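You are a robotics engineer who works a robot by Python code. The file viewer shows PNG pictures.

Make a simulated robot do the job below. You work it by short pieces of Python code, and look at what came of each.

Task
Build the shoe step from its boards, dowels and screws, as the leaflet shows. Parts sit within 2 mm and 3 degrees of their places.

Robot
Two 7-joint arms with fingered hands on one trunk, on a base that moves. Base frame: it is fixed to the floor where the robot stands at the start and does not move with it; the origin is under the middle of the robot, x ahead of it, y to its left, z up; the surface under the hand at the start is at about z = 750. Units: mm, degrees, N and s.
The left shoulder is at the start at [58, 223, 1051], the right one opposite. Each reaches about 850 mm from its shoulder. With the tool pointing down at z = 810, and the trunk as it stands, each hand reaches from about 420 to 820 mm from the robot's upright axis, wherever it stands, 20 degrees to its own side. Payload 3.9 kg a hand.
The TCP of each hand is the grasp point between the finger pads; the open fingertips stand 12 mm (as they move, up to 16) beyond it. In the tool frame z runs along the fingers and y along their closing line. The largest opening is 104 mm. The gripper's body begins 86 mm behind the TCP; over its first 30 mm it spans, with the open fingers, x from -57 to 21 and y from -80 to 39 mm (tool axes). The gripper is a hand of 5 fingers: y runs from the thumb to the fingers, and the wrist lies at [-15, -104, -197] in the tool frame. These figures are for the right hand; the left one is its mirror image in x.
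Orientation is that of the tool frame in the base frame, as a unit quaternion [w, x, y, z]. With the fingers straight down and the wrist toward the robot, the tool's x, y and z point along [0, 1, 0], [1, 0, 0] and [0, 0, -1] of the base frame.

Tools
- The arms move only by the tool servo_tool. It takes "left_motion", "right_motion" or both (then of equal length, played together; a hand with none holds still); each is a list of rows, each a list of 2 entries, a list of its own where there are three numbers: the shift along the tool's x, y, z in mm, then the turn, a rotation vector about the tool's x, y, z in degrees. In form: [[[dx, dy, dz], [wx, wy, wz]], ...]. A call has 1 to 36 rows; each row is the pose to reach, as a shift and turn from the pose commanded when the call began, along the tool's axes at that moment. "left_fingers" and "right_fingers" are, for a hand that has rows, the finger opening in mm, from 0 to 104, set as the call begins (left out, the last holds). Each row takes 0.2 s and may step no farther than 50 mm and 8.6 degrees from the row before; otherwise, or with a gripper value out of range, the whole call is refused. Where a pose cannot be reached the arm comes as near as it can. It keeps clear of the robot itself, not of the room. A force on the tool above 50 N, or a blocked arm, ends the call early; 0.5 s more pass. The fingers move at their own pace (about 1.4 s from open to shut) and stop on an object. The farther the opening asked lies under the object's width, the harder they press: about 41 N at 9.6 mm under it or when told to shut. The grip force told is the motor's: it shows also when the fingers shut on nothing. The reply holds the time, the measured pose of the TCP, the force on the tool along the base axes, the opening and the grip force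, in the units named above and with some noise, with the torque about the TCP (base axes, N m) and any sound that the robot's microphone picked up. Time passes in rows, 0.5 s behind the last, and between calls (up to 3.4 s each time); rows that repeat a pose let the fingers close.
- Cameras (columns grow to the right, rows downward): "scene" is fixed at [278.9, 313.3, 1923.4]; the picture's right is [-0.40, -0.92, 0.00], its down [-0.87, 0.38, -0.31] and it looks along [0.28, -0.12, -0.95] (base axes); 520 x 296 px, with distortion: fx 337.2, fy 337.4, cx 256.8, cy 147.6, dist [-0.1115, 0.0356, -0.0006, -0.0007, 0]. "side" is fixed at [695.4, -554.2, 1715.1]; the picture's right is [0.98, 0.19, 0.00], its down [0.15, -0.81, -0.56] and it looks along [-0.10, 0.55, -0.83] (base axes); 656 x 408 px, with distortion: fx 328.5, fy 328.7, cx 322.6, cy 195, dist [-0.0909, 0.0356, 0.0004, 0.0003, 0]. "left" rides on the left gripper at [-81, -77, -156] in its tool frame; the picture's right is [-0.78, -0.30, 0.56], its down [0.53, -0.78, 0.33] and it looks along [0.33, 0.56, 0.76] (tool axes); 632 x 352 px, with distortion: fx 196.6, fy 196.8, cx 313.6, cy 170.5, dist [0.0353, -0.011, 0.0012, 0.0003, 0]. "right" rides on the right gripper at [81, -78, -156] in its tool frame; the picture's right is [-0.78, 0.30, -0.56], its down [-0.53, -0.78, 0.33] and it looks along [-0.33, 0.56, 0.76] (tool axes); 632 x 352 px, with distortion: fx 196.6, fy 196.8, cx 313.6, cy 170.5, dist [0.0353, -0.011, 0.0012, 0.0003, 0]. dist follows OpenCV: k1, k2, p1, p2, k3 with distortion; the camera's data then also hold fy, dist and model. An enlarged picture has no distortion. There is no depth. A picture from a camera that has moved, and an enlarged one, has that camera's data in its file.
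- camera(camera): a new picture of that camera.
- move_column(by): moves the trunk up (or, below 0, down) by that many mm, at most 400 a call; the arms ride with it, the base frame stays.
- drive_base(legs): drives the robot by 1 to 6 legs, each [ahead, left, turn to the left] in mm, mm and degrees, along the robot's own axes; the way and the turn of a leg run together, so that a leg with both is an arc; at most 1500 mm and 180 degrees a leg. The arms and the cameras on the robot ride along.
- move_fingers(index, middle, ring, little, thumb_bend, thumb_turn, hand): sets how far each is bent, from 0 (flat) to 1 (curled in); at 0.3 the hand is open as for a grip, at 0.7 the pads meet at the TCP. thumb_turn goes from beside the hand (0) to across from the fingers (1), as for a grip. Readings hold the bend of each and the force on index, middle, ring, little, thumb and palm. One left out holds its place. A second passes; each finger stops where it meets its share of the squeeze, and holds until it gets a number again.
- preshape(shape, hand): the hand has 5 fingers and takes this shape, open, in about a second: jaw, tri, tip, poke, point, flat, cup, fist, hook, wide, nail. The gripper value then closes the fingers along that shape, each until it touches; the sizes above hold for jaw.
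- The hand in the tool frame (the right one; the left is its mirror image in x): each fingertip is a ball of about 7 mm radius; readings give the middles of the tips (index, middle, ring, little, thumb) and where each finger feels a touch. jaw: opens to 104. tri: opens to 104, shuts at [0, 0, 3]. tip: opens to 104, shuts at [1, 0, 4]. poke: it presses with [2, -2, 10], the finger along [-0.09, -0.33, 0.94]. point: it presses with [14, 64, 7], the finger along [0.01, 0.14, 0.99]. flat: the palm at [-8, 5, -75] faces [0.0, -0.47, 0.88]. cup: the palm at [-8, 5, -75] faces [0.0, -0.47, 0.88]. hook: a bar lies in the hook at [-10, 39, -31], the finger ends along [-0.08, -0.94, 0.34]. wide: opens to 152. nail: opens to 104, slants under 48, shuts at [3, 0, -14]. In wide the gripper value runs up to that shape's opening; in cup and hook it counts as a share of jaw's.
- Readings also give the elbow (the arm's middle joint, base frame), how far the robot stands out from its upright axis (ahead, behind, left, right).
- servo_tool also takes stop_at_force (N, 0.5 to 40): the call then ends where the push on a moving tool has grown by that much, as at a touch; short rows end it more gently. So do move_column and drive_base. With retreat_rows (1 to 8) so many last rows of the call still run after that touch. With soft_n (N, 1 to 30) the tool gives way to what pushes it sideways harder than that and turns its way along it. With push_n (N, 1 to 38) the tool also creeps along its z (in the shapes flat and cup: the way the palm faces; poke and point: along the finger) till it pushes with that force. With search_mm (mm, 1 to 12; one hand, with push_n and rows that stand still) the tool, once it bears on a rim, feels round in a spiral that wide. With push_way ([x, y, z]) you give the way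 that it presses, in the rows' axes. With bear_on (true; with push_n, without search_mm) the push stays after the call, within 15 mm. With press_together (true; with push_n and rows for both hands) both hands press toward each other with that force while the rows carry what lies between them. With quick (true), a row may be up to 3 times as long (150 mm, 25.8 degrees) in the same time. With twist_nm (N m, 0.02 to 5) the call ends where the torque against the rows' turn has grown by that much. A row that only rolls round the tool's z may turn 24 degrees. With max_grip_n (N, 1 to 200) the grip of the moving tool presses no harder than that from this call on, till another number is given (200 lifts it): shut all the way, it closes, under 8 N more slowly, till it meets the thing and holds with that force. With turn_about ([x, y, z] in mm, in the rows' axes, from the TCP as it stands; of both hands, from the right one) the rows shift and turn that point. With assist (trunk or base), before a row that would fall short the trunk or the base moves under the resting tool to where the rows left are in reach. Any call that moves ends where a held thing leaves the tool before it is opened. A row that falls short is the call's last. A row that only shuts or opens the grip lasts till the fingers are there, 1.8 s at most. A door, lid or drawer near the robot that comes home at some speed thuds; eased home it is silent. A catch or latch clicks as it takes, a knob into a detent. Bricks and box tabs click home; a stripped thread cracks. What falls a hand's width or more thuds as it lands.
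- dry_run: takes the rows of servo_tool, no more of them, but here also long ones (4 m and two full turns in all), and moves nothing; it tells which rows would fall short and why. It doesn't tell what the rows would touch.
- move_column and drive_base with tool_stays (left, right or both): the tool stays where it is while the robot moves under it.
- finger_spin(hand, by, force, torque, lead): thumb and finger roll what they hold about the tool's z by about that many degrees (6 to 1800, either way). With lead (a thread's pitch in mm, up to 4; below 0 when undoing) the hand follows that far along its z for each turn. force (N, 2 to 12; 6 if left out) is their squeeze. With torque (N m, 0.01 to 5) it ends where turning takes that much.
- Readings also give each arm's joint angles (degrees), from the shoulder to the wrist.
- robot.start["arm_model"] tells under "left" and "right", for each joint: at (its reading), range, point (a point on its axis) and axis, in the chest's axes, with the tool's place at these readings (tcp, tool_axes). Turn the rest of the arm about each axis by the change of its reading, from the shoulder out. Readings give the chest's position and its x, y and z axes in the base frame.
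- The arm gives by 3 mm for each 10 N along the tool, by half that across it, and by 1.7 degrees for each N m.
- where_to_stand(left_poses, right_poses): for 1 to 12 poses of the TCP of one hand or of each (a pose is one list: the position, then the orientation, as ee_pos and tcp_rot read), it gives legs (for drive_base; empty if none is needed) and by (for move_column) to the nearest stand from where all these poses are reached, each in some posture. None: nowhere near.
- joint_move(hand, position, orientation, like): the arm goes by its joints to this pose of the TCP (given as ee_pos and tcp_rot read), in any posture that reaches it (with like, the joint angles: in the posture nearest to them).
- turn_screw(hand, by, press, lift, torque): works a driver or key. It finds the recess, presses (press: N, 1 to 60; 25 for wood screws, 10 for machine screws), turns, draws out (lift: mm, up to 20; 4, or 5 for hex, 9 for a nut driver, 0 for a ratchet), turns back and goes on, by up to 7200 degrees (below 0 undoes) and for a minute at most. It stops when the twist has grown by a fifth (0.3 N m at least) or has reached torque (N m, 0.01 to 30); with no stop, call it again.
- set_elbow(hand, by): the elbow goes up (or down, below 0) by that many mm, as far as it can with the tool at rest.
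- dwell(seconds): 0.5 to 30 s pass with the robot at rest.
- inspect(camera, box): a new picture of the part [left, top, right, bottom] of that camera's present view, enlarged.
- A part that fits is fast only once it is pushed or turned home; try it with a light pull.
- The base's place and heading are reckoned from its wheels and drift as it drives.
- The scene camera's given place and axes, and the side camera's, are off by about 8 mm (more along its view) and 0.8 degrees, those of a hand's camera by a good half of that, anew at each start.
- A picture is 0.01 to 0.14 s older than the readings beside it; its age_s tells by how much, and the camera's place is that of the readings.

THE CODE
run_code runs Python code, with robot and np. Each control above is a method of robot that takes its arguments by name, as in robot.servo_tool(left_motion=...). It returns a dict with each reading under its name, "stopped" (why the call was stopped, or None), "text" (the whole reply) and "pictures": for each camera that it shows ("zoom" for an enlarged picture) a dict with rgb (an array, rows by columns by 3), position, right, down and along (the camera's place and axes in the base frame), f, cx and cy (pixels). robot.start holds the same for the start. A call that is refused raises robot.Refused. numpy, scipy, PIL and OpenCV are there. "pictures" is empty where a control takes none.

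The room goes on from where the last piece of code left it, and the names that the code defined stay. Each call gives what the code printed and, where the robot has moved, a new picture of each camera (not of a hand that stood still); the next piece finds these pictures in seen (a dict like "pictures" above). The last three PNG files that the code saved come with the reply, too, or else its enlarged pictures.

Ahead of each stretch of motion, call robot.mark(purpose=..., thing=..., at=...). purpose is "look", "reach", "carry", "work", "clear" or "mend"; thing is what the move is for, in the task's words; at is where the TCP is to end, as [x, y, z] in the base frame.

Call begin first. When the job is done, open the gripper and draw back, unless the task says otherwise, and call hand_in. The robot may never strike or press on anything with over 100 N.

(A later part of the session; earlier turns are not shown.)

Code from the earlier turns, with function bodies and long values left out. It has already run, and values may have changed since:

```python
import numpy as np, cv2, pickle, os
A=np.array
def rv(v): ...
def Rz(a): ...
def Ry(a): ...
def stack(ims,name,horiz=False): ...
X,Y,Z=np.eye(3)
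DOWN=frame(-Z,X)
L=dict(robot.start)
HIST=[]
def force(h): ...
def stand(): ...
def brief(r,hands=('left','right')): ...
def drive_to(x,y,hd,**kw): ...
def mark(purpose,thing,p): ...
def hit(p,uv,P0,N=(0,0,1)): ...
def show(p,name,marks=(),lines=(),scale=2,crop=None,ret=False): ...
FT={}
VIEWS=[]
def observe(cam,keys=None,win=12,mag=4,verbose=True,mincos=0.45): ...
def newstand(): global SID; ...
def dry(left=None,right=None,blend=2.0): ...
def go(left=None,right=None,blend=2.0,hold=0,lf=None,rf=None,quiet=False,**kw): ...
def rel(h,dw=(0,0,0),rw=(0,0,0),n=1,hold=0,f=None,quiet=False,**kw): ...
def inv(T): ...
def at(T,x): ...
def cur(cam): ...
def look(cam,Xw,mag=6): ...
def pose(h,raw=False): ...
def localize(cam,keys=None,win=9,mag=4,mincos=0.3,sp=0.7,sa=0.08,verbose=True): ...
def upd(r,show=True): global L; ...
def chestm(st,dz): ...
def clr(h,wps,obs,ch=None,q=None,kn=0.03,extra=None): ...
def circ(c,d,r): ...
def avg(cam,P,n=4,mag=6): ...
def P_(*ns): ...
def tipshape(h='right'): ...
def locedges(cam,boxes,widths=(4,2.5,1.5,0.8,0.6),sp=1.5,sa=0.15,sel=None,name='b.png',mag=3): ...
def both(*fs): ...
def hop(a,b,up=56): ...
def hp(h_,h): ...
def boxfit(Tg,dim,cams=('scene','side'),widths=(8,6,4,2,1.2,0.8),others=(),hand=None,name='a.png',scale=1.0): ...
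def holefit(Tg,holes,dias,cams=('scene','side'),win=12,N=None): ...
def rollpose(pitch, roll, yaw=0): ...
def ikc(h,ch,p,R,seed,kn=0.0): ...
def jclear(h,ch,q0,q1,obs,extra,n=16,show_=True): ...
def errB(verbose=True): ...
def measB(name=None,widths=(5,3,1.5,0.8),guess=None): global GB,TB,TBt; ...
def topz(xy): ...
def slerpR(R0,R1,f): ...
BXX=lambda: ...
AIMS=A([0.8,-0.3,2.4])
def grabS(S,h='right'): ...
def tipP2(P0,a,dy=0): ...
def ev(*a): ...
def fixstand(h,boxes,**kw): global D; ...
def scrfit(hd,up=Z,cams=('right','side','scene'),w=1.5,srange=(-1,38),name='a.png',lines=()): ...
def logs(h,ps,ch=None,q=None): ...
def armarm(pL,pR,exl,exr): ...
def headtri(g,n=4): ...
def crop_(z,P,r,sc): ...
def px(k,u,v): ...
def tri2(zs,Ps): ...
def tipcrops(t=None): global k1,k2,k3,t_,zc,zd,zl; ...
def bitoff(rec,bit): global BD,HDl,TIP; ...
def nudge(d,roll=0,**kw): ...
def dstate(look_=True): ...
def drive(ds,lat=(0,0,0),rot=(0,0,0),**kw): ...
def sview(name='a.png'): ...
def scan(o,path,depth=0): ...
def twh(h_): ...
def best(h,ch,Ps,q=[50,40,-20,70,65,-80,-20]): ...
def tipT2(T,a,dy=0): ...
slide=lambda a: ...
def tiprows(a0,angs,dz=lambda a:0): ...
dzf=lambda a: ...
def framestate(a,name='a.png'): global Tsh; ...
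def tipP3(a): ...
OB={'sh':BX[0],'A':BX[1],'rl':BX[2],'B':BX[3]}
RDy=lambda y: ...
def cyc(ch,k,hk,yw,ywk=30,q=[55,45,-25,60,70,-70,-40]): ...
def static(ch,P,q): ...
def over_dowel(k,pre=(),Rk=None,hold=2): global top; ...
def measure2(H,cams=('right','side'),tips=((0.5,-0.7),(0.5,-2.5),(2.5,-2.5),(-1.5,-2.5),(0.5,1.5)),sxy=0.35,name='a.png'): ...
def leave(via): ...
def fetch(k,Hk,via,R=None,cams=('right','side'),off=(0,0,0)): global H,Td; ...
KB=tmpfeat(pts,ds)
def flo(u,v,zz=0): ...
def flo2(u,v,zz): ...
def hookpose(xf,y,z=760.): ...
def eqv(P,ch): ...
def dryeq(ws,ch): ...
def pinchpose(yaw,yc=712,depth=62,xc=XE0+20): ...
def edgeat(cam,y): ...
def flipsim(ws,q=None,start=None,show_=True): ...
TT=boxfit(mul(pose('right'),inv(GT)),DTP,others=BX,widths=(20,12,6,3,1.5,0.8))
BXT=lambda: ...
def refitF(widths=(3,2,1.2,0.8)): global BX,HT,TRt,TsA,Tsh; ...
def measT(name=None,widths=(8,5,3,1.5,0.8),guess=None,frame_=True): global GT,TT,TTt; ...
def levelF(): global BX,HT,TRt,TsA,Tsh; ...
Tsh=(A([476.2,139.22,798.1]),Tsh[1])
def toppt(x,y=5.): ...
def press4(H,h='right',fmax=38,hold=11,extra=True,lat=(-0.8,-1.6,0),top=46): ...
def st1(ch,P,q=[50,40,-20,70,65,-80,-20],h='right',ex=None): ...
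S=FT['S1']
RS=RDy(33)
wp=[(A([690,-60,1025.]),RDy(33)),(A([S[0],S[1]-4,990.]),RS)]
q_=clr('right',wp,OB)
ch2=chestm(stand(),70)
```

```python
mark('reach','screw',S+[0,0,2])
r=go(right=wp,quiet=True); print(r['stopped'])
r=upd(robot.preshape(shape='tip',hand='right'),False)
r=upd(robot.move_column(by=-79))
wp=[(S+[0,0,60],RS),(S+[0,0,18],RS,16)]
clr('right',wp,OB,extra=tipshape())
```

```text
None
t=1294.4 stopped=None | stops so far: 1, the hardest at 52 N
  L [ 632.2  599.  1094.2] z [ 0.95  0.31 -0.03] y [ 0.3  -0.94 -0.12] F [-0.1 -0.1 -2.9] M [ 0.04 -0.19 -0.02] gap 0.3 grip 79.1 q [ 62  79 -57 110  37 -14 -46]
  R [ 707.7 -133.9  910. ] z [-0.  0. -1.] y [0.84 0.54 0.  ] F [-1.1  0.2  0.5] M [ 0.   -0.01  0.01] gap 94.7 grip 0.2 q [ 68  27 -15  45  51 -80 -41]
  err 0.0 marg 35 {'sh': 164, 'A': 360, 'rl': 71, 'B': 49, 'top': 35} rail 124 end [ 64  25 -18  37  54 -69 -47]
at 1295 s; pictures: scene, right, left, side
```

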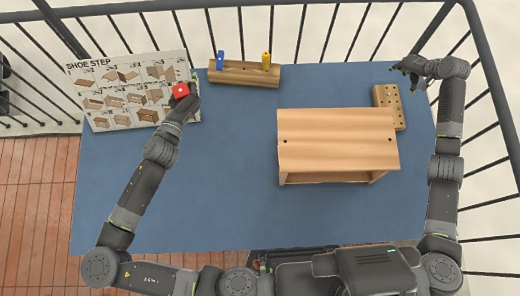

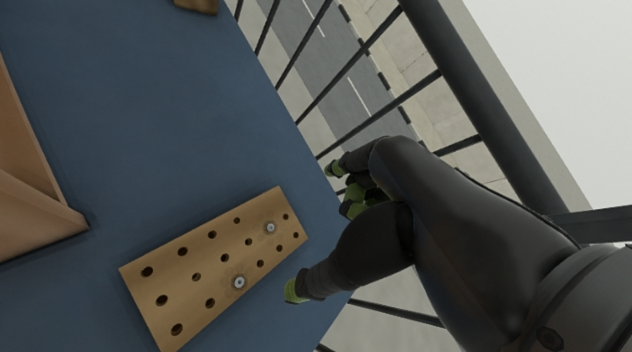

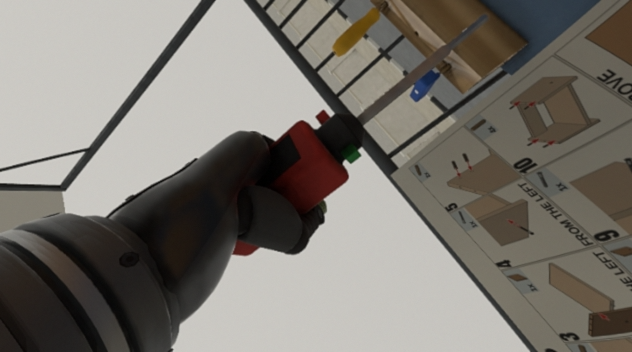

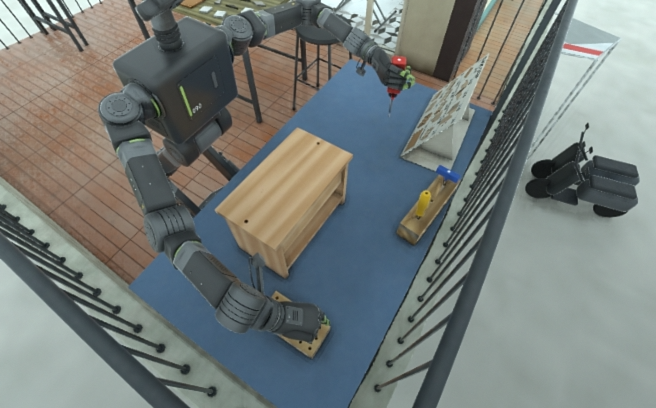

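```python
n0=len(VIEWS); o=observe('right',['S1','S3']+KB,win=9,mincos=0.3); del VIEWS[n0:]
dv=localize('right',keys=['S1','S3'],sp=1.5); print(pose('right')[0]-pose('right',True)[0])
wp=[(S+[0,0,60],RS),(S+[0,0,18],RS,16)]
r=go(right=wp,rf=20,hold=3,max_grip_n=6)
n0=len(VIEWS); o=observe('right',['S1','S3']+KB,win=9,mincos=0.3); del VIEWS[n0:]
dv=localize('right',keys=['S1','S3'],sp=1.2); print(at(inv(pose('right')),S), L['right_fingertips'])
```

```text
S1 [-3.39 -0.55  0.  ] d10.0 e0.03;    S3 [-3.63  0.12  0.  ] d10.0 e0.02;    x14 [-2.57  0.1   0.  ] d9.0 e0.04;    x15 [-2.59  0.16  0.  ] d9.0 e0.02;    x16 [-3.13 -0.04  0.  ] d8.3 e0.25;    x17 [-2.68  0.05  0.  ] d8.0 e0.02;    x18 [-2.67  0.14  0.  ] d9.0 e0.02;    x19 [-2.77 -0.02  0.  ] d9.0 e0.03;    x20 [-2.91 -0.    0.  ] d8.0 e0.02;
  loc right ['S1', 'S3'] dv [ 2.24 -1.62  1.56  0.07 -0.04 -0.14] rms 0.17 max 0.24
[3.19 0.56 0.62]
t=1300.0 stopped=None | right joints allow a turn about the tool's z of: [110.0, -10.0] | stops so far: 1, the hardest at 52 N
  R [ 706.  -131.2  823.1] z [ 0.  0. -1.] y [0.84 0.54 0.  ] F [ 0.4 -0.2  0.6] M [ 0.02 -0.    0.  ] gap 17.3 grip 0.0 q [ 62  25 -14  39  52 -70 -47]
    S1 [-3.46 -1.36  0.  ] d10.0 e0.05;    S3 [-3.95 -0.77  0.  ] d10.0 e0.02;    x14 [-3.21 -0.65  0.  ] d9.0 e0.02;    x17 [-3.21 -0.67  0.  ] d8.1 e0.02;    x18 [-3.22 -0.71  0.  ] d9.1 e0.26;    x19 [-3.2  -0.68  0.  ] d9.1 e0.02;    x20 [-3.18 -0.65  0.  ] d8.1 e0.02;
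  loc right ['S1', 'S3'] dv [ 1.93 -2.15  2.43  0.06 -0.05 -0.14] rms 0.19 max 0.28
[ 0.01 -0.42 17.92] [[-0.2, 17.8, 3.7], [-9.0, -4.2, -46.5], [-25.5, -6.3, -55.4], [-36.3, -8.3, -62.1], [0.5, -17.5, 3.4]]
at 1300 s; pictures: scene, right, side, 5865_zoom.png, 5866_zoom.png, 5867_zoom.png
```

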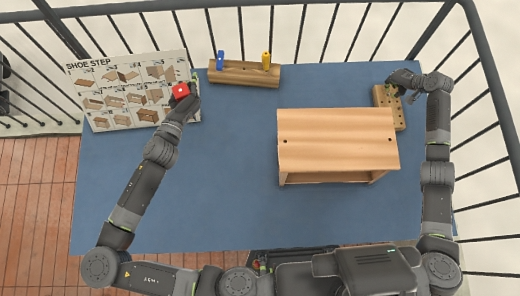

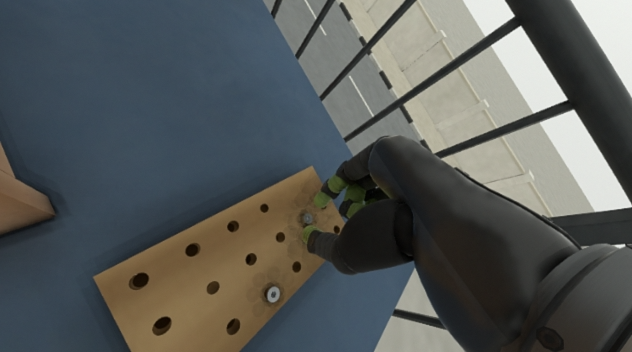

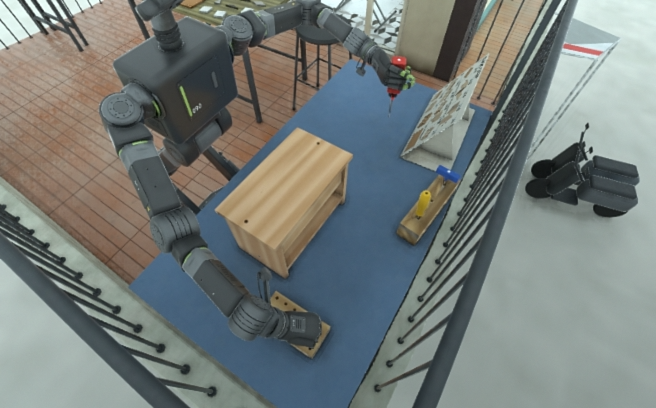

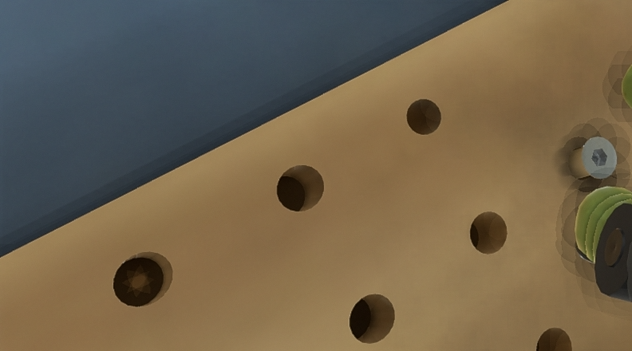

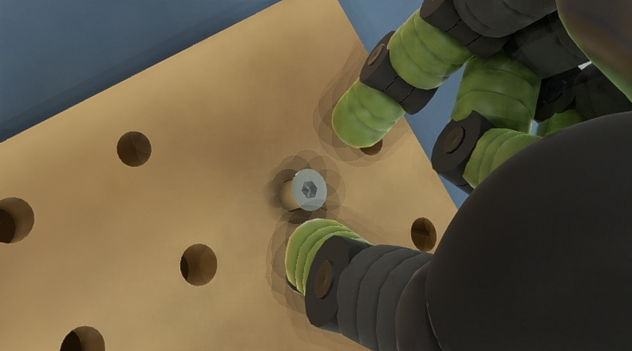

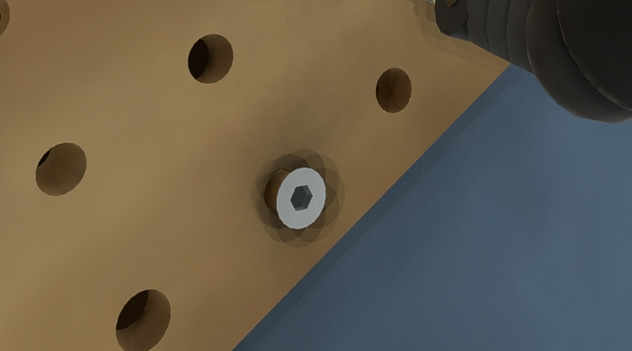

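```python
KK=['x14','x15','x17','x19','x20']
FT['S1']=FT['S1']+[-0.25,-0.69,0]; FT['S3']=FT['S3']+[-0.74,-0.10,0]; S=FT['S1']
dv=localize('right',keys=['S1','S3']+KK,sp=2.5); print(at(inv(pose('right')),S),pose('right')[0]-pose('right',True)[0])
def grabS2(S,keys,h='right'):
    p,R=pose(h); e=at(inv((p,R)),S)-AIMS
    go(**{h:[(p+R@A([e[0],e[1],e[2]*0.5]),R,8),(p+R@(e-[0,0,0.3]),R,7)]},blend=1,hold=1,quiet=True)
    localize(h,keys=keys,sp=2.5); p,R=pose(h); e=at(inv((p,R)),S)-AIMS; print('  aim error',e.round(2),'F',force(h).round(1)); return e
e=grabS2(S,['S3']+KK)
z=look('right',S,4); show(z,'a.png',marks=[S],scale=1.5)
```

```text
loc right ['S1', 'S3', 'x14', 'x17', 'x19', 'x20'] dv [ 1.77 -1.7   2.14  0.01  0.   -0.  ] rms 0.01 max 0.02
[-0.26 -0.33 17.92] [ 3.21  0.66 -0.06]
  loc right ['S3', 'x14', 'x17', 'x19', 'x20'] dv [ 1.7  -1.01  0.87  0.01 -0.01 -0.03] rms 0.01 max 0.02
  aim error [-0.11 -0.07  1.31] F [ 0.1 -0.3  1.7]
at 1301 s; pictures: scene, right, side, a.png
```

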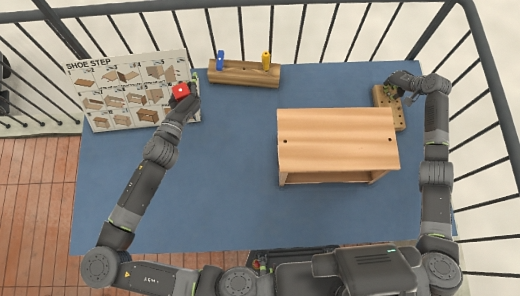

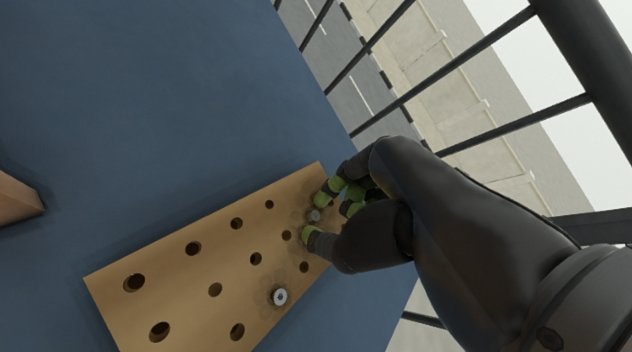

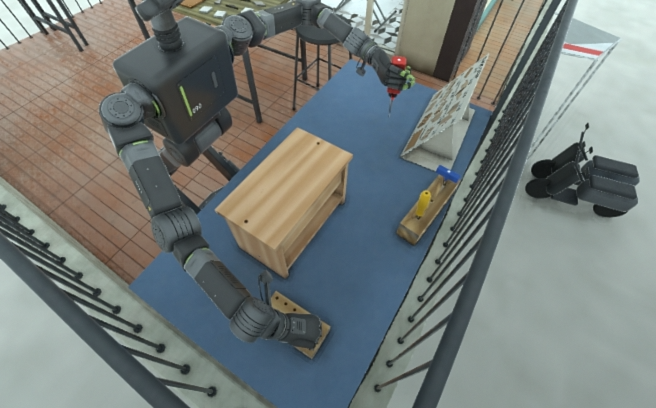

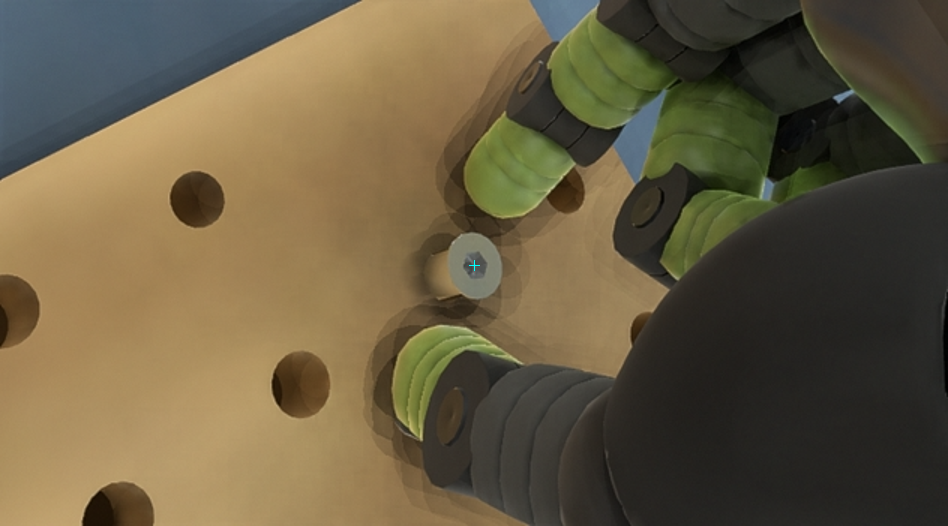

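```python
r=rel('right',[0,0,-1.2],f=0,max_grip_n=6,hold=3); print(L['right_fingertips'][0],L['right_fingertips'][4],L['right_finger forces'])
localize('right',keys=['S3']+KK,sp=2.5); print(at(inv(pose('right')),S))
z=look('right',S,5); show(z,'a.png',marks=[S],scale=1.5)
```

```text
t=1302.4 stopped=None | right joints allow a turn about the tool's z of: [110.0, -10.0] | stops so far: 1, the hardest at 52 N
  R [ 707.5 -132.   809.3] z [ 0.   -0.01 -1.  ] y [0.84 0.54 0.  ] F [0.8 0.4 2.8] M [ 0.07 -0.01  0.  ] gap 2.3 grip 6.0 q [ 62  24 -14  37  52 -68 -48]
[0.8, 9.2, 4.7] [-0.3, -10.0, 2.4] [9.6, 0.0, 0.0, 0.0, 5.9, 0.0]
  loc right ['S3', 'x14', 'x17', 'x19', 'x20'] dv [ 1.35 -1.46  2.25 -0.    0.02  0.03] rms 0.02 max 0.04
[ 1.19 -0.74  3.81]
at 1302 s; pictures: scene, right, side, a.png
```

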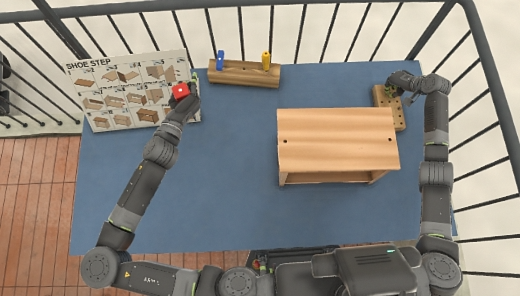

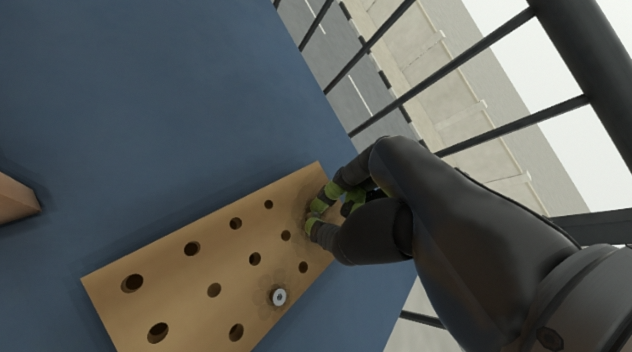

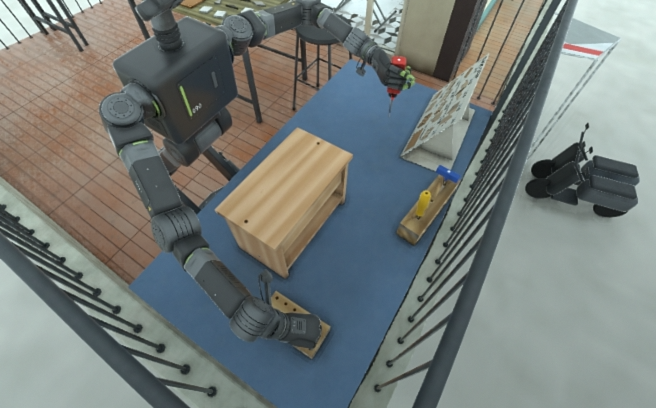

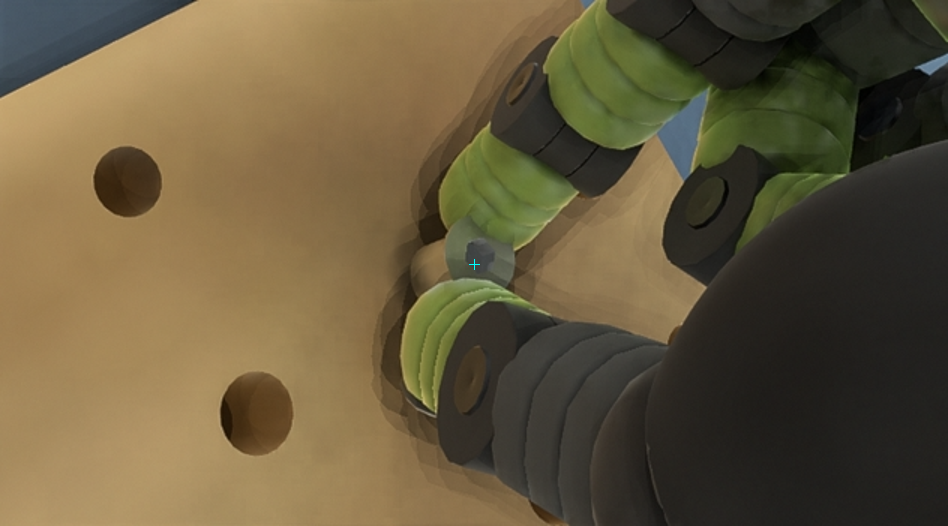

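```python
for h_ in HIST:
    g=h_.get('right_finger_gap'); 
    if g is not None and 0.5<g<5 and 4<h_.get('right_grasp_force',0)<8 and h_['time_s']>900 and h_['time_s']<1050 or h_['time_s']>1301:
        print(round(h_['time_s'],1),g,h_.get('right_grasp_force'),h_['right_fingertips'][0],h_['right_fingertips'][4],h_.get('right_finger forces'),np.round(h_['right_wrist_force'],1),np.round(h_['right_ee_pos'],1))
```

```text
998.3 3.6 5.9 [1.2, 10.2, 4.9] [0.3, -9.5, 2.5] [9.7, 0.1, 0.0, 0.0, 6.2, 0.1] [ 1.6 -0.7  3. ] [ 596.6 -339.9  808.4]
1301.1 18.4 0.0 [-0.2, 17.8, 3.7] [0.5, -17.5, 3.4] [1.4, 0.0, 0.0, 0.0, 0.6, 0.1] [ 0.  -0.3  1.7] [ 611.3 -388.4  808.2]
1302.4 2.3 6.0 [0.8, 9.2, 4.7] [-0.3, -10.0, 2.4] [9.6, 0.0, 0.0, 0.0, 5.9, 0.0] [0.9 0.1 2.8] [ 611.6 -388.8  808.5]
at 1302 s; pictures: none, as the robot has not moved
```

```python
HA,HB=at(TT,[-160,8.1,-8]),at(TT,[160,8.1,-8])
p,R=pose('right'); RA_=RDy(36)
scrb=lambda P:[(at(P,[0,0,z_]),5) for z_ in (15,30,50)]+tipshape()(P)
wp=[(p+[0,0,3],R,3),(p+[0,0,48],R,8),(A([700,-125,1000.]),R),(A([660,-60,1085.]),R),(HA+[25,-45,92],RA_),(HA+[0,0,70],RA_,16)]
clr('right',wp,OB,extra=scrb); r=dry(right=wp)
```

```text
err 0.0 marg 17 {'sh': 153, 'A': 31, 'rl': 69, 'B': 50, 'top': 15} rail 123 end [ 91  12 -66 105  63 -91  50]
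rows 27 every row is in reach
right fingertips at the last pose, as now bent (base frame): [[554.0, 102.0, 1055.0], [545.0, 89.0, 1112.0], [545.0, 72.0, 1120.0], [547.0, 61.0, 1126.0], [536.0, 96.0, 1057.0]]
at 1302 s; pictures: scene, side
```

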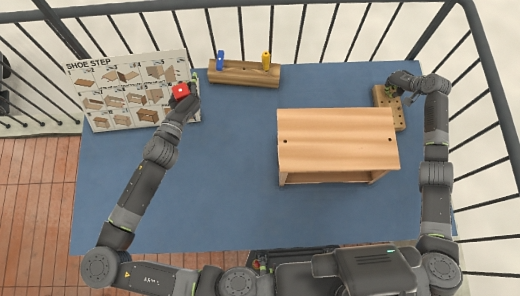

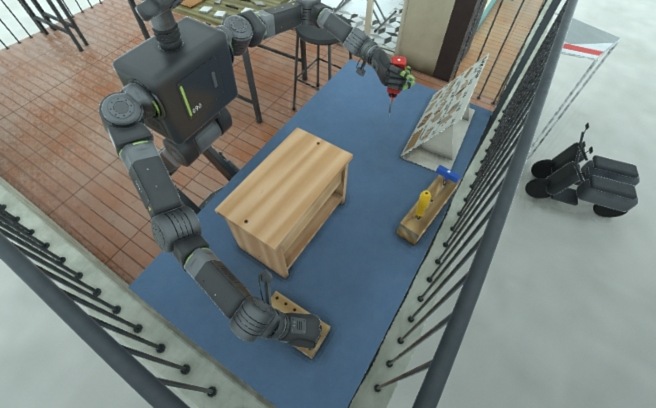

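```python
mark('carry','screw',HA+[0,0,36])
r=go(right=wp,blend=1.5,hold=1)
if not r['stopped']:
    locedges('right',BXT(),name=None); P=pose('right'); print(P[0]-pose('right',True)[0])
    Ts=scrfit(at(P,[0.8,-0.3,3.3]),up=-P[1][:,2],lines=[circ(HA,Z,3.75)]); print((Ts[0]-HA).round(2))
```

```text
t=1306.3 stopped=stopped in row 18 (right hand): the held thing left the tool; the commanded pose is now the measured one | right joints allow a turn about the tool's z of: [150.0, -70.0] | heard: thud | stops so far: 1, the hardest at 52 N | stopped in row 18 (right hand): the held thing left the tool; the commanded pose is now the measured one
  R [ 626.2    2.1 1083.3] z [-0.   -0.01 -1.  ] y [ 0.83  0.55 -0.  ] F [ 0.3 -0.6 -0.4] M [ 0.01 -0.01 -0.02] gap 0.0 grip 5.3 q [  74   25  -20   82   53 -104   -7]
at 1306 s; pictures: scene, right, side
```

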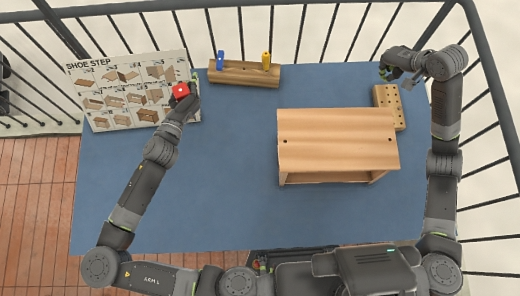

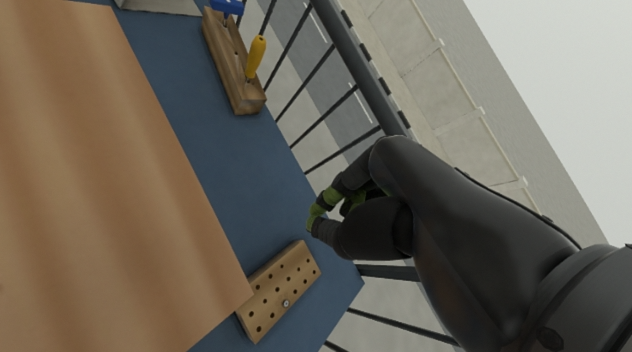

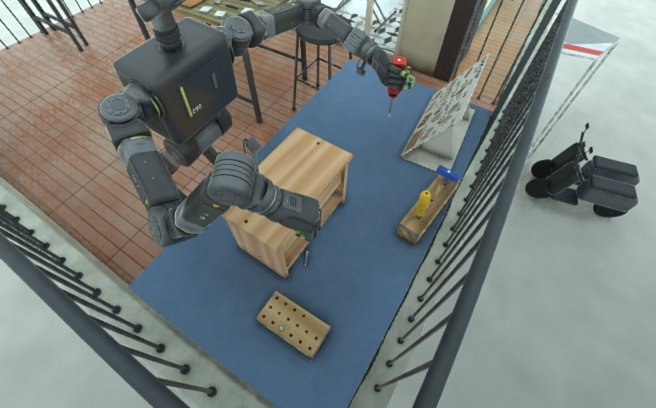

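```python
c=cur('side'); P_('hit'); g=hit(c,(307,258),754); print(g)
zs=[avg('side',g,3,6),avg('scene',g,3,6)]
stack([show(z,None,scale=1.4) for z in zs],'a.png',True)
```

```text
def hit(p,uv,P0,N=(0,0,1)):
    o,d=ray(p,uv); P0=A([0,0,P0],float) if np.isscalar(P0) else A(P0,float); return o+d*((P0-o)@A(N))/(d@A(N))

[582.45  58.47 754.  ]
at 1306 s; pictures: a.png
```

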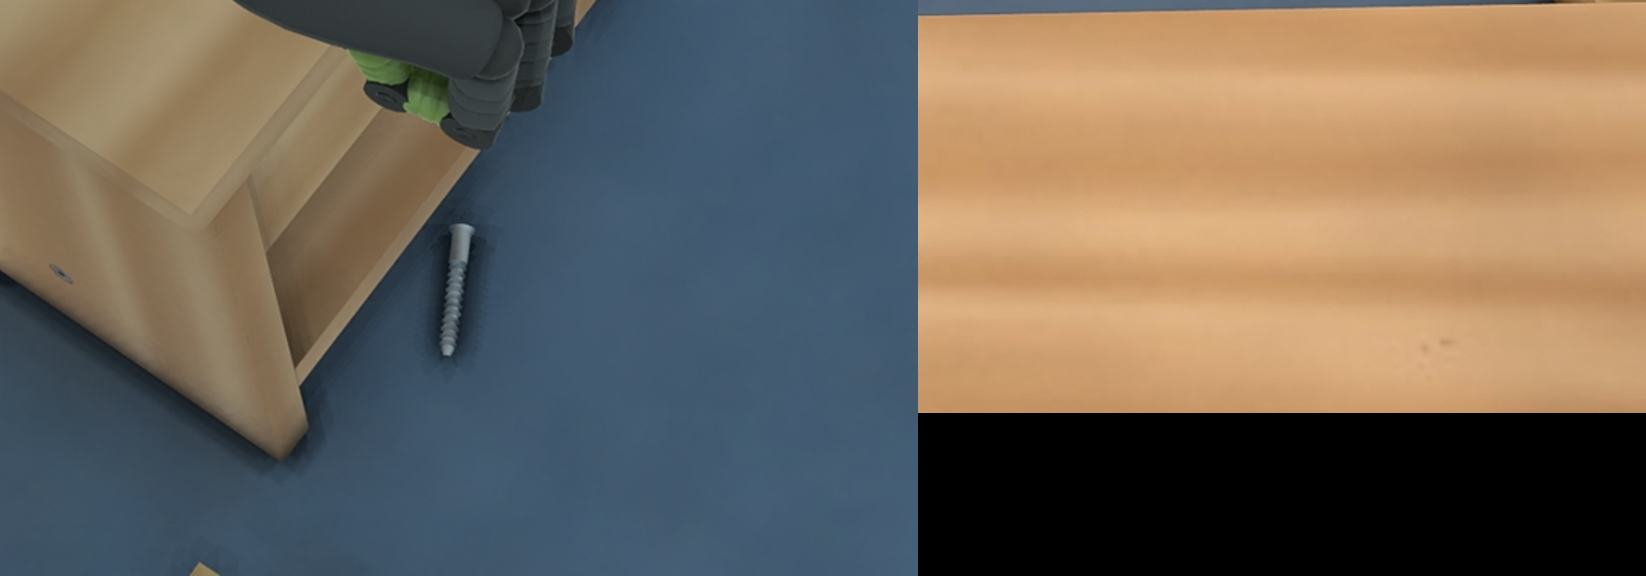

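```python
z=zs[0]; hd_=hit(z,(463/1.4,226/1.4),755.3); tp_=hit(z,(447/1.4,356/1.4),752.5); print(hd_,tp_,np.linalg.norm(hd_-tp_))
print('in piece frame',at(inv(Tsh),hd_),at(inv(Tsh),tp_))
P_('getsrc','P_')
import linecache
ks=[k for k in linecache.cache if k.startswith('code')]; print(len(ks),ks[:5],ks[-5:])
```

```text
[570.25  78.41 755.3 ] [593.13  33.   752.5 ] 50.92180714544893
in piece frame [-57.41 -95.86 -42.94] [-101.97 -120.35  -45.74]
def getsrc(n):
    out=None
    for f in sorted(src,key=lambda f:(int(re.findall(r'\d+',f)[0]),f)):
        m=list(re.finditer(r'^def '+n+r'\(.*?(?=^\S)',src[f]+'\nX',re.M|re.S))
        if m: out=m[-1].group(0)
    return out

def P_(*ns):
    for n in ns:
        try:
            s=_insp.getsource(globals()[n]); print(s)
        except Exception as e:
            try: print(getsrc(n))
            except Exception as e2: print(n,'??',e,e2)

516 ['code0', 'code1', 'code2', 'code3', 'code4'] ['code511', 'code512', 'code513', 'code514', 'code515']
at 1306 s; pictures: none, as the robot has not moved
```

```python
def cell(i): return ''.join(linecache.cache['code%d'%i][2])
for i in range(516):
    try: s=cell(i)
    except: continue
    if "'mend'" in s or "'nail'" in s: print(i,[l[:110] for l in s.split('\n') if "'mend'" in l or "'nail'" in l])
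```

```text
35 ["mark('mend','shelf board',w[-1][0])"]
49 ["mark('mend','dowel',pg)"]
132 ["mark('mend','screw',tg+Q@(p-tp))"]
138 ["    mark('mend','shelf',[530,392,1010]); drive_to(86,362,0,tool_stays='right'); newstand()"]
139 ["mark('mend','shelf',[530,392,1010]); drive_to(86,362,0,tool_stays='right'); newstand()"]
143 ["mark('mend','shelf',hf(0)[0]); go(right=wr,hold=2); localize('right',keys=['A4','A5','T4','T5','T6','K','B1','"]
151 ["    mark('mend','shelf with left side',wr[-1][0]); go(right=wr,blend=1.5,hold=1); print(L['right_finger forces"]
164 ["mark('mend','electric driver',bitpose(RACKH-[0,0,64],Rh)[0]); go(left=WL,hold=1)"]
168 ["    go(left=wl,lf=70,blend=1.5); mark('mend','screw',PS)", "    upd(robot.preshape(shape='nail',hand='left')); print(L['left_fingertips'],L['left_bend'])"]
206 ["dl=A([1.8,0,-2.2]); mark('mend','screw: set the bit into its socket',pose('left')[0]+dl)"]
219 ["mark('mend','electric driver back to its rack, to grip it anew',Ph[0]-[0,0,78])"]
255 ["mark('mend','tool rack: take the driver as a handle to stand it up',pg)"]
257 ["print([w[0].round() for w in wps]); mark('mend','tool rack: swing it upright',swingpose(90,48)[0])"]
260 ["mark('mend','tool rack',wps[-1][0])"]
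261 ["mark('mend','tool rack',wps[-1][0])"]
at 1306 s; pictures: none, as the robot has not moved
```

```python
SF=(hd_.copy(),tp_.copy())
S=FT['S3']; RS=Rz(33)@Ry(-7)@DOWN
wp=[(A([665,-90,1030.]),RS),(S+[0,0,90],RS),(S+[0,0,19],RS,18)]
clr('right',wp,OB,extra=tipshape()); r=dry(right=wp)
mark('reach','screw',S+[0,0,2])
r=go(right=wp,rf=17,hold=2)
n0=len(VIEWS); o=observe('right',['S3']+KB,win=9,mincos=0.3); del VIEWS[n0:]
print(L['right_fingertips'])
```

```text
err 0.0 marg 17 {'sh': 147, 'A': 289, 'rl': 100, 'B': 82, 'top': 70} rail 81 end [ 48  44 -27  64  76 -62 -39]
rows 13 every row is in reach
right fingertips at the last pose, as now bent (base frame): [[551.0, -392.0, 822.0], [538.0, -403.0, 873.0], [537.0, -421.0, 880.0], [537.0, -432.0, 886.0], [539.0, -395.0, 822.0]]
t=1309.5 stopped=None | right joints allow a turn about the tool's z of: [160.0, -40.0] | stops so far: 1, the hardest at 52 N
  R [ 647.6 -161.5  825.2] z [ 0.11  0.06 -0.99] y [0.84 0.54 0.12] F [0.4 0.1 0.6] M [ 0.02  0.01 -0.01] gap 16.5 grip 0.1 q [ 44  34  -7  65  61 -72 -43]
    S3 [-3.06 -0.55  0.  ] d10.0 e0.10;    x13 [-3.14 -0.48  0.  ] d9.0 e0.02;    x14 [-3.13 -0.53  0.  ] d9.0 e0.02;    x15 [-3.13 -0.6   0.  ] d9.1 e0.02;    x16 [-3.1  -0.52  0.  ] d9.0 e0.02;    x17 [-3.11 -0.55  0.  ] d8.0 e0.02;    x18 [-3.1  -0.62  0.  ] d9.0 e0.02;    x19 [-3.09 -0.55  0.  ] d9.0 e0.02;    x20 [-3.03 -0.51  0.  ] d8.0 e0.02;
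[[1.0, 14.6, 4.2], [-8.1, -3.8, -47.8], [-24.8, -7.4, -56.4], [-36.1, -8.1, -61.8], [0.0, -15.7, 3.2]]
at 1310 s; pictures: scene, right, side, 5906_zoom.png, 5907_zoom.png, 5908_zoom.png
```

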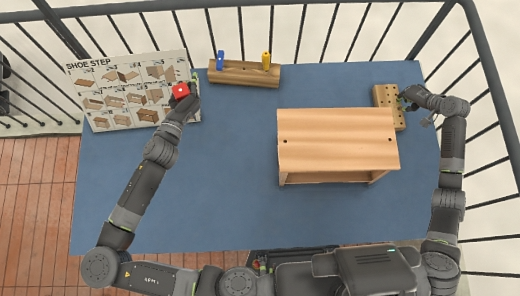

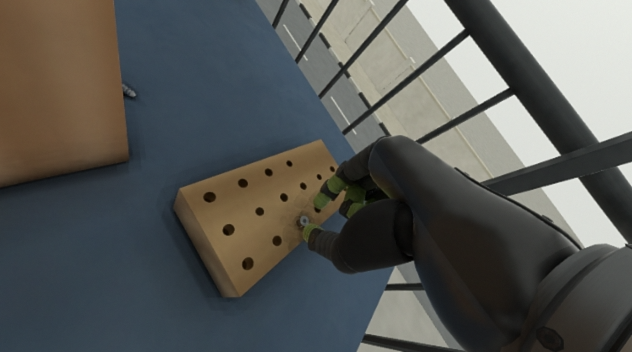

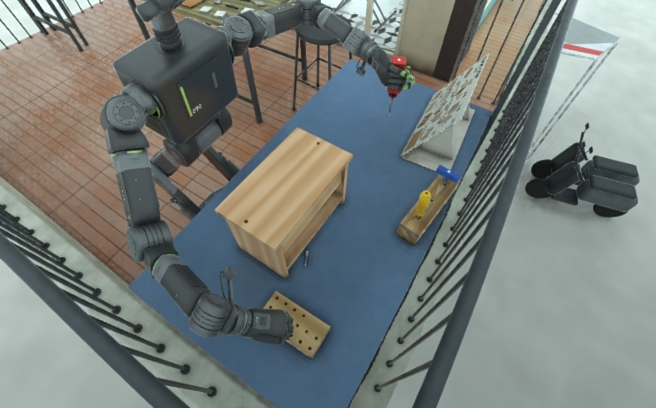

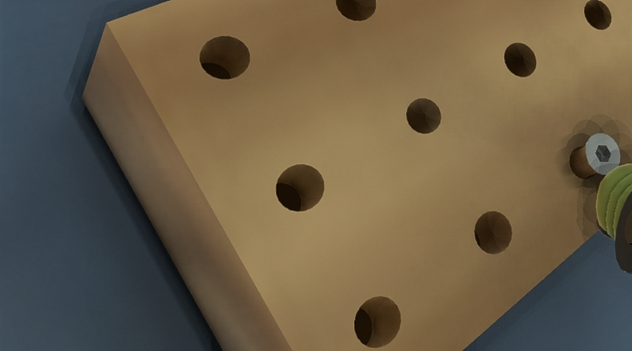

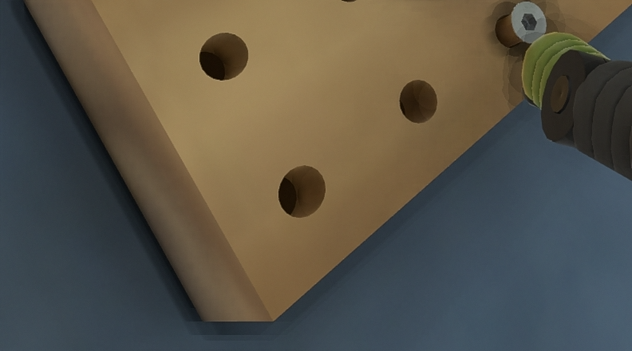

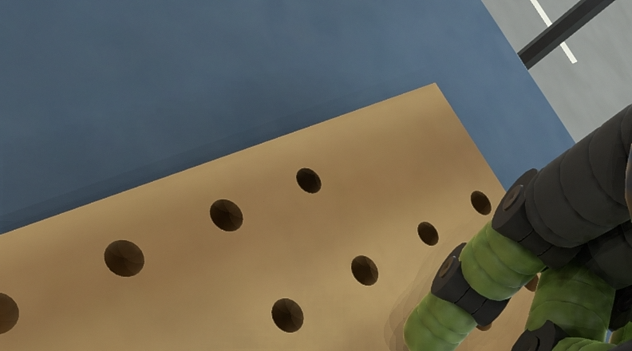

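```python
KK=['x13','x14','x15','x16','x17','x18','x19','x20']
localize('right',keys=['S3']+KK,sp=2.5); p,R=pose('right')
MID=A([0.4,-0.45,3.6]); tg=A([S[0],S[1],796.3+7.6])-R@MID; e=tg-p; print(e)
go(right=[(p+e*[1,1,0.5],R,8),(tg,R,7)],blend=1,hold=1,quiet=True)
localize('right',keys=KK,sp=2.5); P=pose('right'); tips=at(P,L['right_fingertips'])[[0,4]]
print('tips-head',(tips-S).round(2),'mid',(at(P,MID)-S).round(2),'in tool',at(inv(P),S).round(2),force('right').round(1),L['right_finger forces'])
z=look('right',S,5); show(z,'a.png',marks=[S],scale=1.5)
```

```text
loc right ['S3', 'x13', 'x14', 'x15', 'x16', 'x17', 'x18', 'x19', 'x20'] dv [ 1.5  -1.39  2.49  0.01  0.01  0.  ] rms 0.02 max 0.03
[ -1.79   0.3  -17.51]
  loc right ['x13', 'x14', 'x15', 'x16', 'x17', 'x18', 'x19', 'x20'] dv [ 2.04 -1.39  2.81  0.02  0.01  0.01] rms 0.01 max 0.03
tips-head [[ 12.63   8.06   2.6 ]
 [-12.26  -9.04  -0.2 ]] mid [ 0.31 -0.53  1.31] in tool [ 1.01 -0.59  4.9 ] [-0.9  0.1  4.5] [0.1, 0.1, 0.0, 0.0, 3.9, 0.0]
at 1311 s; pictures: scene, right, side, a.png
```

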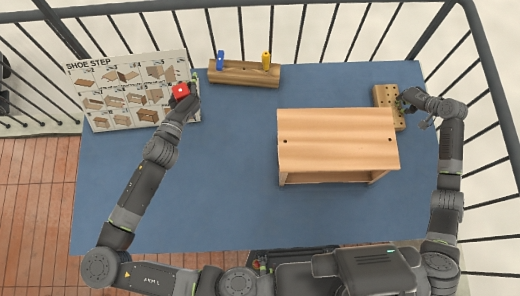

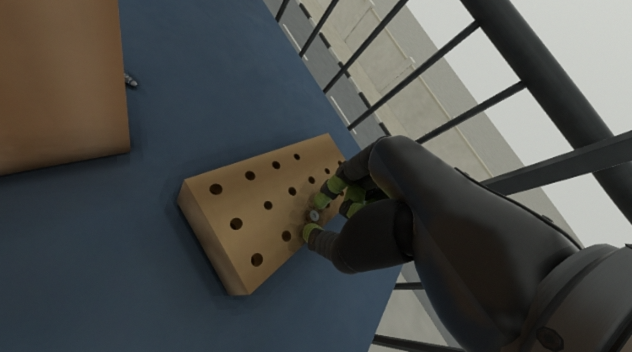

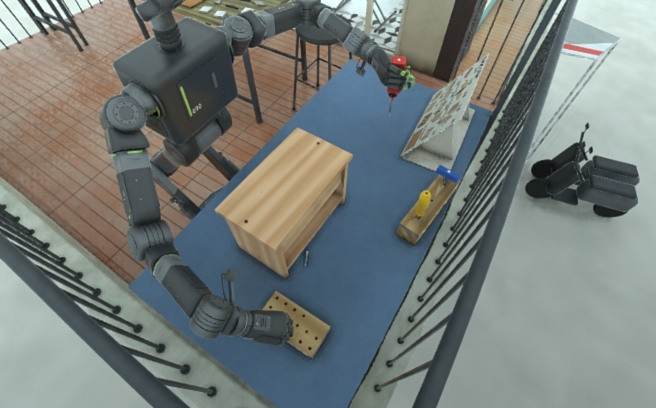

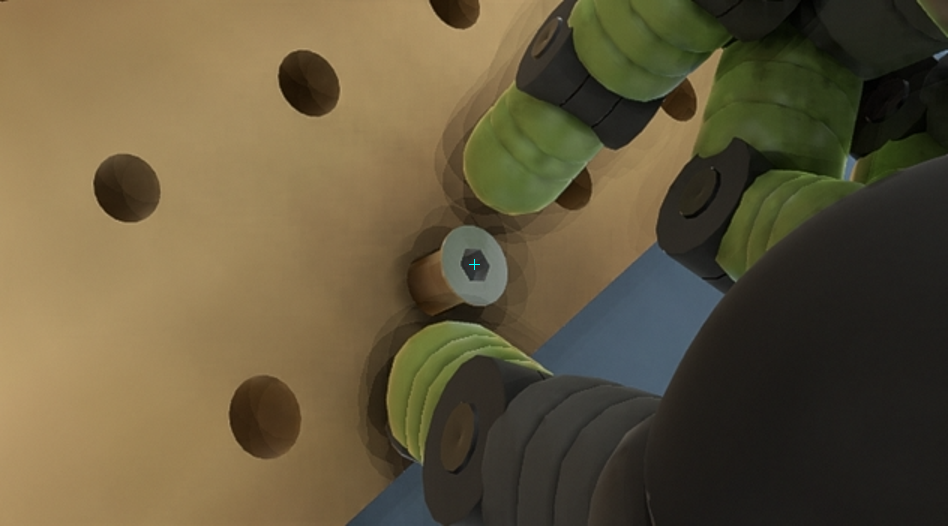

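```python
last=None
for h_ in HIST:
    for hd in ('right','left'):
        g=h_.get(hd+'_finger_gap'); f=h_.get(hd+'_grasp_force',0)
        if g is not None and 0.3<g<10 and 2<f<16:
            t=h_[hd+'_fingertips']; key=(hd,round(g),round(f))
            if key!=last: print(hd[0],round(h_['time_s'],1),'gap',g,'F',f,t[0],t[4],'d %.1f'%np.linalg.norm(A(t[0])-A(t[4])),h_.get(hd+'_finger forces')[0:5:4],round(h_[hd+'_ee_pos'][2],1))
            last=key
P_('grab')
```

```text
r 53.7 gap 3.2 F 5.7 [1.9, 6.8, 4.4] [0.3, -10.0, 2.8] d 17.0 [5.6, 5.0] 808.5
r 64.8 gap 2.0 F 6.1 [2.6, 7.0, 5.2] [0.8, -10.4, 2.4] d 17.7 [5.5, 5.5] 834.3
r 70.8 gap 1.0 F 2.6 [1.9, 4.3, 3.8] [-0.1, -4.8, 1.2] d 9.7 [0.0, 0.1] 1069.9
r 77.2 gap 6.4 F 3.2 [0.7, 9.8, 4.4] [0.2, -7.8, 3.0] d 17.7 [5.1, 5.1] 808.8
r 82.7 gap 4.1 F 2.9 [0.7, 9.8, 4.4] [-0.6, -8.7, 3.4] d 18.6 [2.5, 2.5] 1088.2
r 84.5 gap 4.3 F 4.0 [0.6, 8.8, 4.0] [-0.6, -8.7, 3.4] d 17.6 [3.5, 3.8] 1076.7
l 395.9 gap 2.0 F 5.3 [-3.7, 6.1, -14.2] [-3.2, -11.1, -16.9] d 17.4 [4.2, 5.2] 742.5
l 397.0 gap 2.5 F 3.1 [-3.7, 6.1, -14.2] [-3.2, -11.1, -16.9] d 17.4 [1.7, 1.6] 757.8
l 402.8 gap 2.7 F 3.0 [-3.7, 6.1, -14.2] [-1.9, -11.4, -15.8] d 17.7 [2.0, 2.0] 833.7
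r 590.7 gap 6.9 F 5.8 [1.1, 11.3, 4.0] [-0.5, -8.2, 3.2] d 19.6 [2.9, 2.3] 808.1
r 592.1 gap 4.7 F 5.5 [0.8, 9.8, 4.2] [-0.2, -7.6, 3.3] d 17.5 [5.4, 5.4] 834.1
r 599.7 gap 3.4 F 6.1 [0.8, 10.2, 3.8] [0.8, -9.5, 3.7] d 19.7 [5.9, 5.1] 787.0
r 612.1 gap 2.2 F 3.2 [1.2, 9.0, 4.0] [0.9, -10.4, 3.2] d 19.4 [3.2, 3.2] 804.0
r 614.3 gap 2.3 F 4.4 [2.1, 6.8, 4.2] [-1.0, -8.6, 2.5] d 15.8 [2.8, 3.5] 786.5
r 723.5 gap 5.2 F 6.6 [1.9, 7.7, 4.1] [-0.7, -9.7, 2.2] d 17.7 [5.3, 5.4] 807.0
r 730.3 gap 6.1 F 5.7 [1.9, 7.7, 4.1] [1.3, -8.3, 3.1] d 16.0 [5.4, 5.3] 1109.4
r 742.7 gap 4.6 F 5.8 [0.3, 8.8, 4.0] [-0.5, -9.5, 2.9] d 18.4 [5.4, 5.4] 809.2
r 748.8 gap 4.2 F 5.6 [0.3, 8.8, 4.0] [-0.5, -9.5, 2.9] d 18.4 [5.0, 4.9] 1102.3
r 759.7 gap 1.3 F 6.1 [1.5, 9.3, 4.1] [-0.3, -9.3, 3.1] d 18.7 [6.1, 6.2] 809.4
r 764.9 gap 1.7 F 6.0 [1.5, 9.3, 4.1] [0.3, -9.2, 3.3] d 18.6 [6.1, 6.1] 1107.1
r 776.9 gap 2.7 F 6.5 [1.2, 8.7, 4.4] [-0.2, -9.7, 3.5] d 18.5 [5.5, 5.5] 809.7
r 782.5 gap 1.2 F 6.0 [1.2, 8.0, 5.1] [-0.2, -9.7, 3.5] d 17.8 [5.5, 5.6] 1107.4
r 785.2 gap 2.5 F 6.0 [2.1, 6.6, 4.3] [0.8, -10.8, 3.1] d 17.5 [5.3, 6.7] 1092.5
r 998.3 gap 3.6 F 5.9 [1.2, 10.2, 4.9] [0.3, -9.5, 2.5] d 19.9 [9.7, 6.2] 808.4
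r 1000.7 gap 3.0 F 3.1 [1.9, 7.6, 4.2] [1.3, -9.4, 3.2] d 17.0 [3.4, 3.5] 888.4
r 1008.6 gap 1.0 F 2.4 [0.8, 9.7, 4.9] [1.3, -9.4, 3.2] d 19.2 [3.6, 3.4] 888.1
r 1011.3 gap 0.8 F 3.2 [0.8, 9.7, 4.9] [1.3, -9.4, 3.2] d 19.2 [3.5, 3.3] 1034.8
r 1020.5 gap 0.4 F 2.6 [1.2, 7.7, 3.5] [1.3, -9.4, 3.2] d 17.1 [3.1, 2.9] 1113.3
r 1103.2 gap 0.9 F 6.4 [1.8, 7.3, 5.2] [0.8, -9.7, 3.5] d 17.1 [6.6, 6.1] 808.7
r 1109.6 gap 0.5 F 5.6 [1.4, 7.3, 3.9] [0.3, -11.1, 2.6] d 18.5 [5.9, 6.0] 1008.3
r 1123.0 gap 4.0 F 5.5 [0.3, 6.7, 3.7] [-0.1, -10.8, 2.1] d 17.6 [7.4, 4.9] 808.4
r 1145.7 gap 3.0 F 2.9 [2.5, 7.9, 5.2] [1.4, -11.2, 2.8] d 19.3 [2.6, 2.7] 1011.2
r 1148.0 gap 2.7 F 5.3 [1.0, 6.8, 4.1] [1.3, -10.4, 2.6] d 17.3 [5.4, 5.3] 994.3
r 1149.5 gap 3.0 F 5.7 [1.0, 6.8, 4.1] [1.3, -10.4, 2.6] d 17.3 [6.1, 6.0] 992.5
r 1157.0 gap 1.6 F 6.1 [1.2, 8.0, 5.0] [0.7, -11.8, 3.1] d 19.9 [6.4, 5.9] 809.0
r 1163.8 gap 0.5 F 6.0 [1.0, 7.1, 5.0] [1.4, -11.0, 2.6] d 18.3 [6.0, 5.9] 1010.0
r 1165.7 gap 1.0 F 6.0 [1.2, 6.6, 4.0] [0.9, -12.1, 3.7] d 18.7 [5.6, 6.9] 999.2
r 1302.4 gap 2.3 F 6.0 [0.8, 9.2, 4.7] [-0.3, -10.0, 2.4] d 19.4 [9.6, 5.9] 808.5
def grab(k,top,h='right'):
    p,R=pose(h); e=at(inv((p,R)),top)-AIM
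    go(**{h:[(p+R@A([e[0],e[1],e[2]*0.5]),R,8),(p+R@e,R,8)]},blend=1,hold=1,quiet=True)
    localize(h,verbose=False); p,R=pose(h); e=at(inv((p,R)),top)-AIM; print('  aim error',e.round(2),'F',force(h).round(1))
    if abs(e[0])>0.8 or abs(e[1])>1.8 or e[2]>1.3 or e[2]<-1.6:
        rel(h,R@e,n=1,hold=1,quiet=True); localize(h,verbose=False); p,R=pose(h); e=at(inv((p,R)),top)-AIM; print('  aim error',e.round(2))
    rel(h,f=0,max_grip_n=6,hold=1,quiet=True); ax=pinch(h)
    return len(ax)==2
at 1311 s; pictures: none, as the robot has not moved
```

```python
p,R=pose('right'); w=Rz(33)@A([0,2.0,0]); print((rv(w)@R)[:,1])
th=at((p,R),[0,-12,3]); dp=(rv(w)-np.eye(3))@(p-th)+[-0.25,0.45,0.1]
r=rel('right',dp,w,f=0,max_grip_n=5,hold=3)
localize('right',keys=KK,sp=2.5); P=pose('right'); tips=at(P,L['right_fingertips'])[[0,4]]
print('tips-head',(tips-S).round(2),'mid',(at(P,MID)-S).round(2),'in tool',at(inv(P),S).round(2),force('right').round(1),L['right_finger forces'],L.get('right_touch'))
z=look('right',S,6); z2=look('side',S,6); stack([show(z,None,marks=[S],scale=1.5),show(z2,None,marks=[S],scale=5,crop=(S,50))],'a.png',True)
```

```text
[0.84 0.54 0.09]
t=1311.9 stopped=None | right joints allow a turn about the tool's z of: [150.0, -40.0] | stops so far: 1, the hardest at 52 N
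  R [ 646.6 -161.1  810.1] z [ 0.08  0.05 -1.  ] y [0.83 0.54 0.09] F [-0.8 -1.2  4.8] M [0.02 0.01 0.  ] gap 1.0 grip 4.7 q [ 44  34  -8  62  60 -71 -44]
  loc right ['x13', 'x14', 'x15', 'x16', 'x17', 'x18', 'x19', 'x20'] dv [ 1.11 -1.56  2.67  0.    0.    0.  ] rms 0.01 max 0.04
tips-head [[ 7.44  5.9  -0.35]
 [-8.41 -5.86 -0.2 ]] mid [0.57 0.36 0.63] in tool [ 0.42 -1.18  4.16] [-0.8 -1.2  4.8] [5.5, 0.1, 0.0, 0.0, 7.5, 0.0] [[0.6, 4.1, 5.5], None, None, None, [1.1, -9.4, 7.3]]
at 1312 s; pictures: scene, right, side, a.png
```

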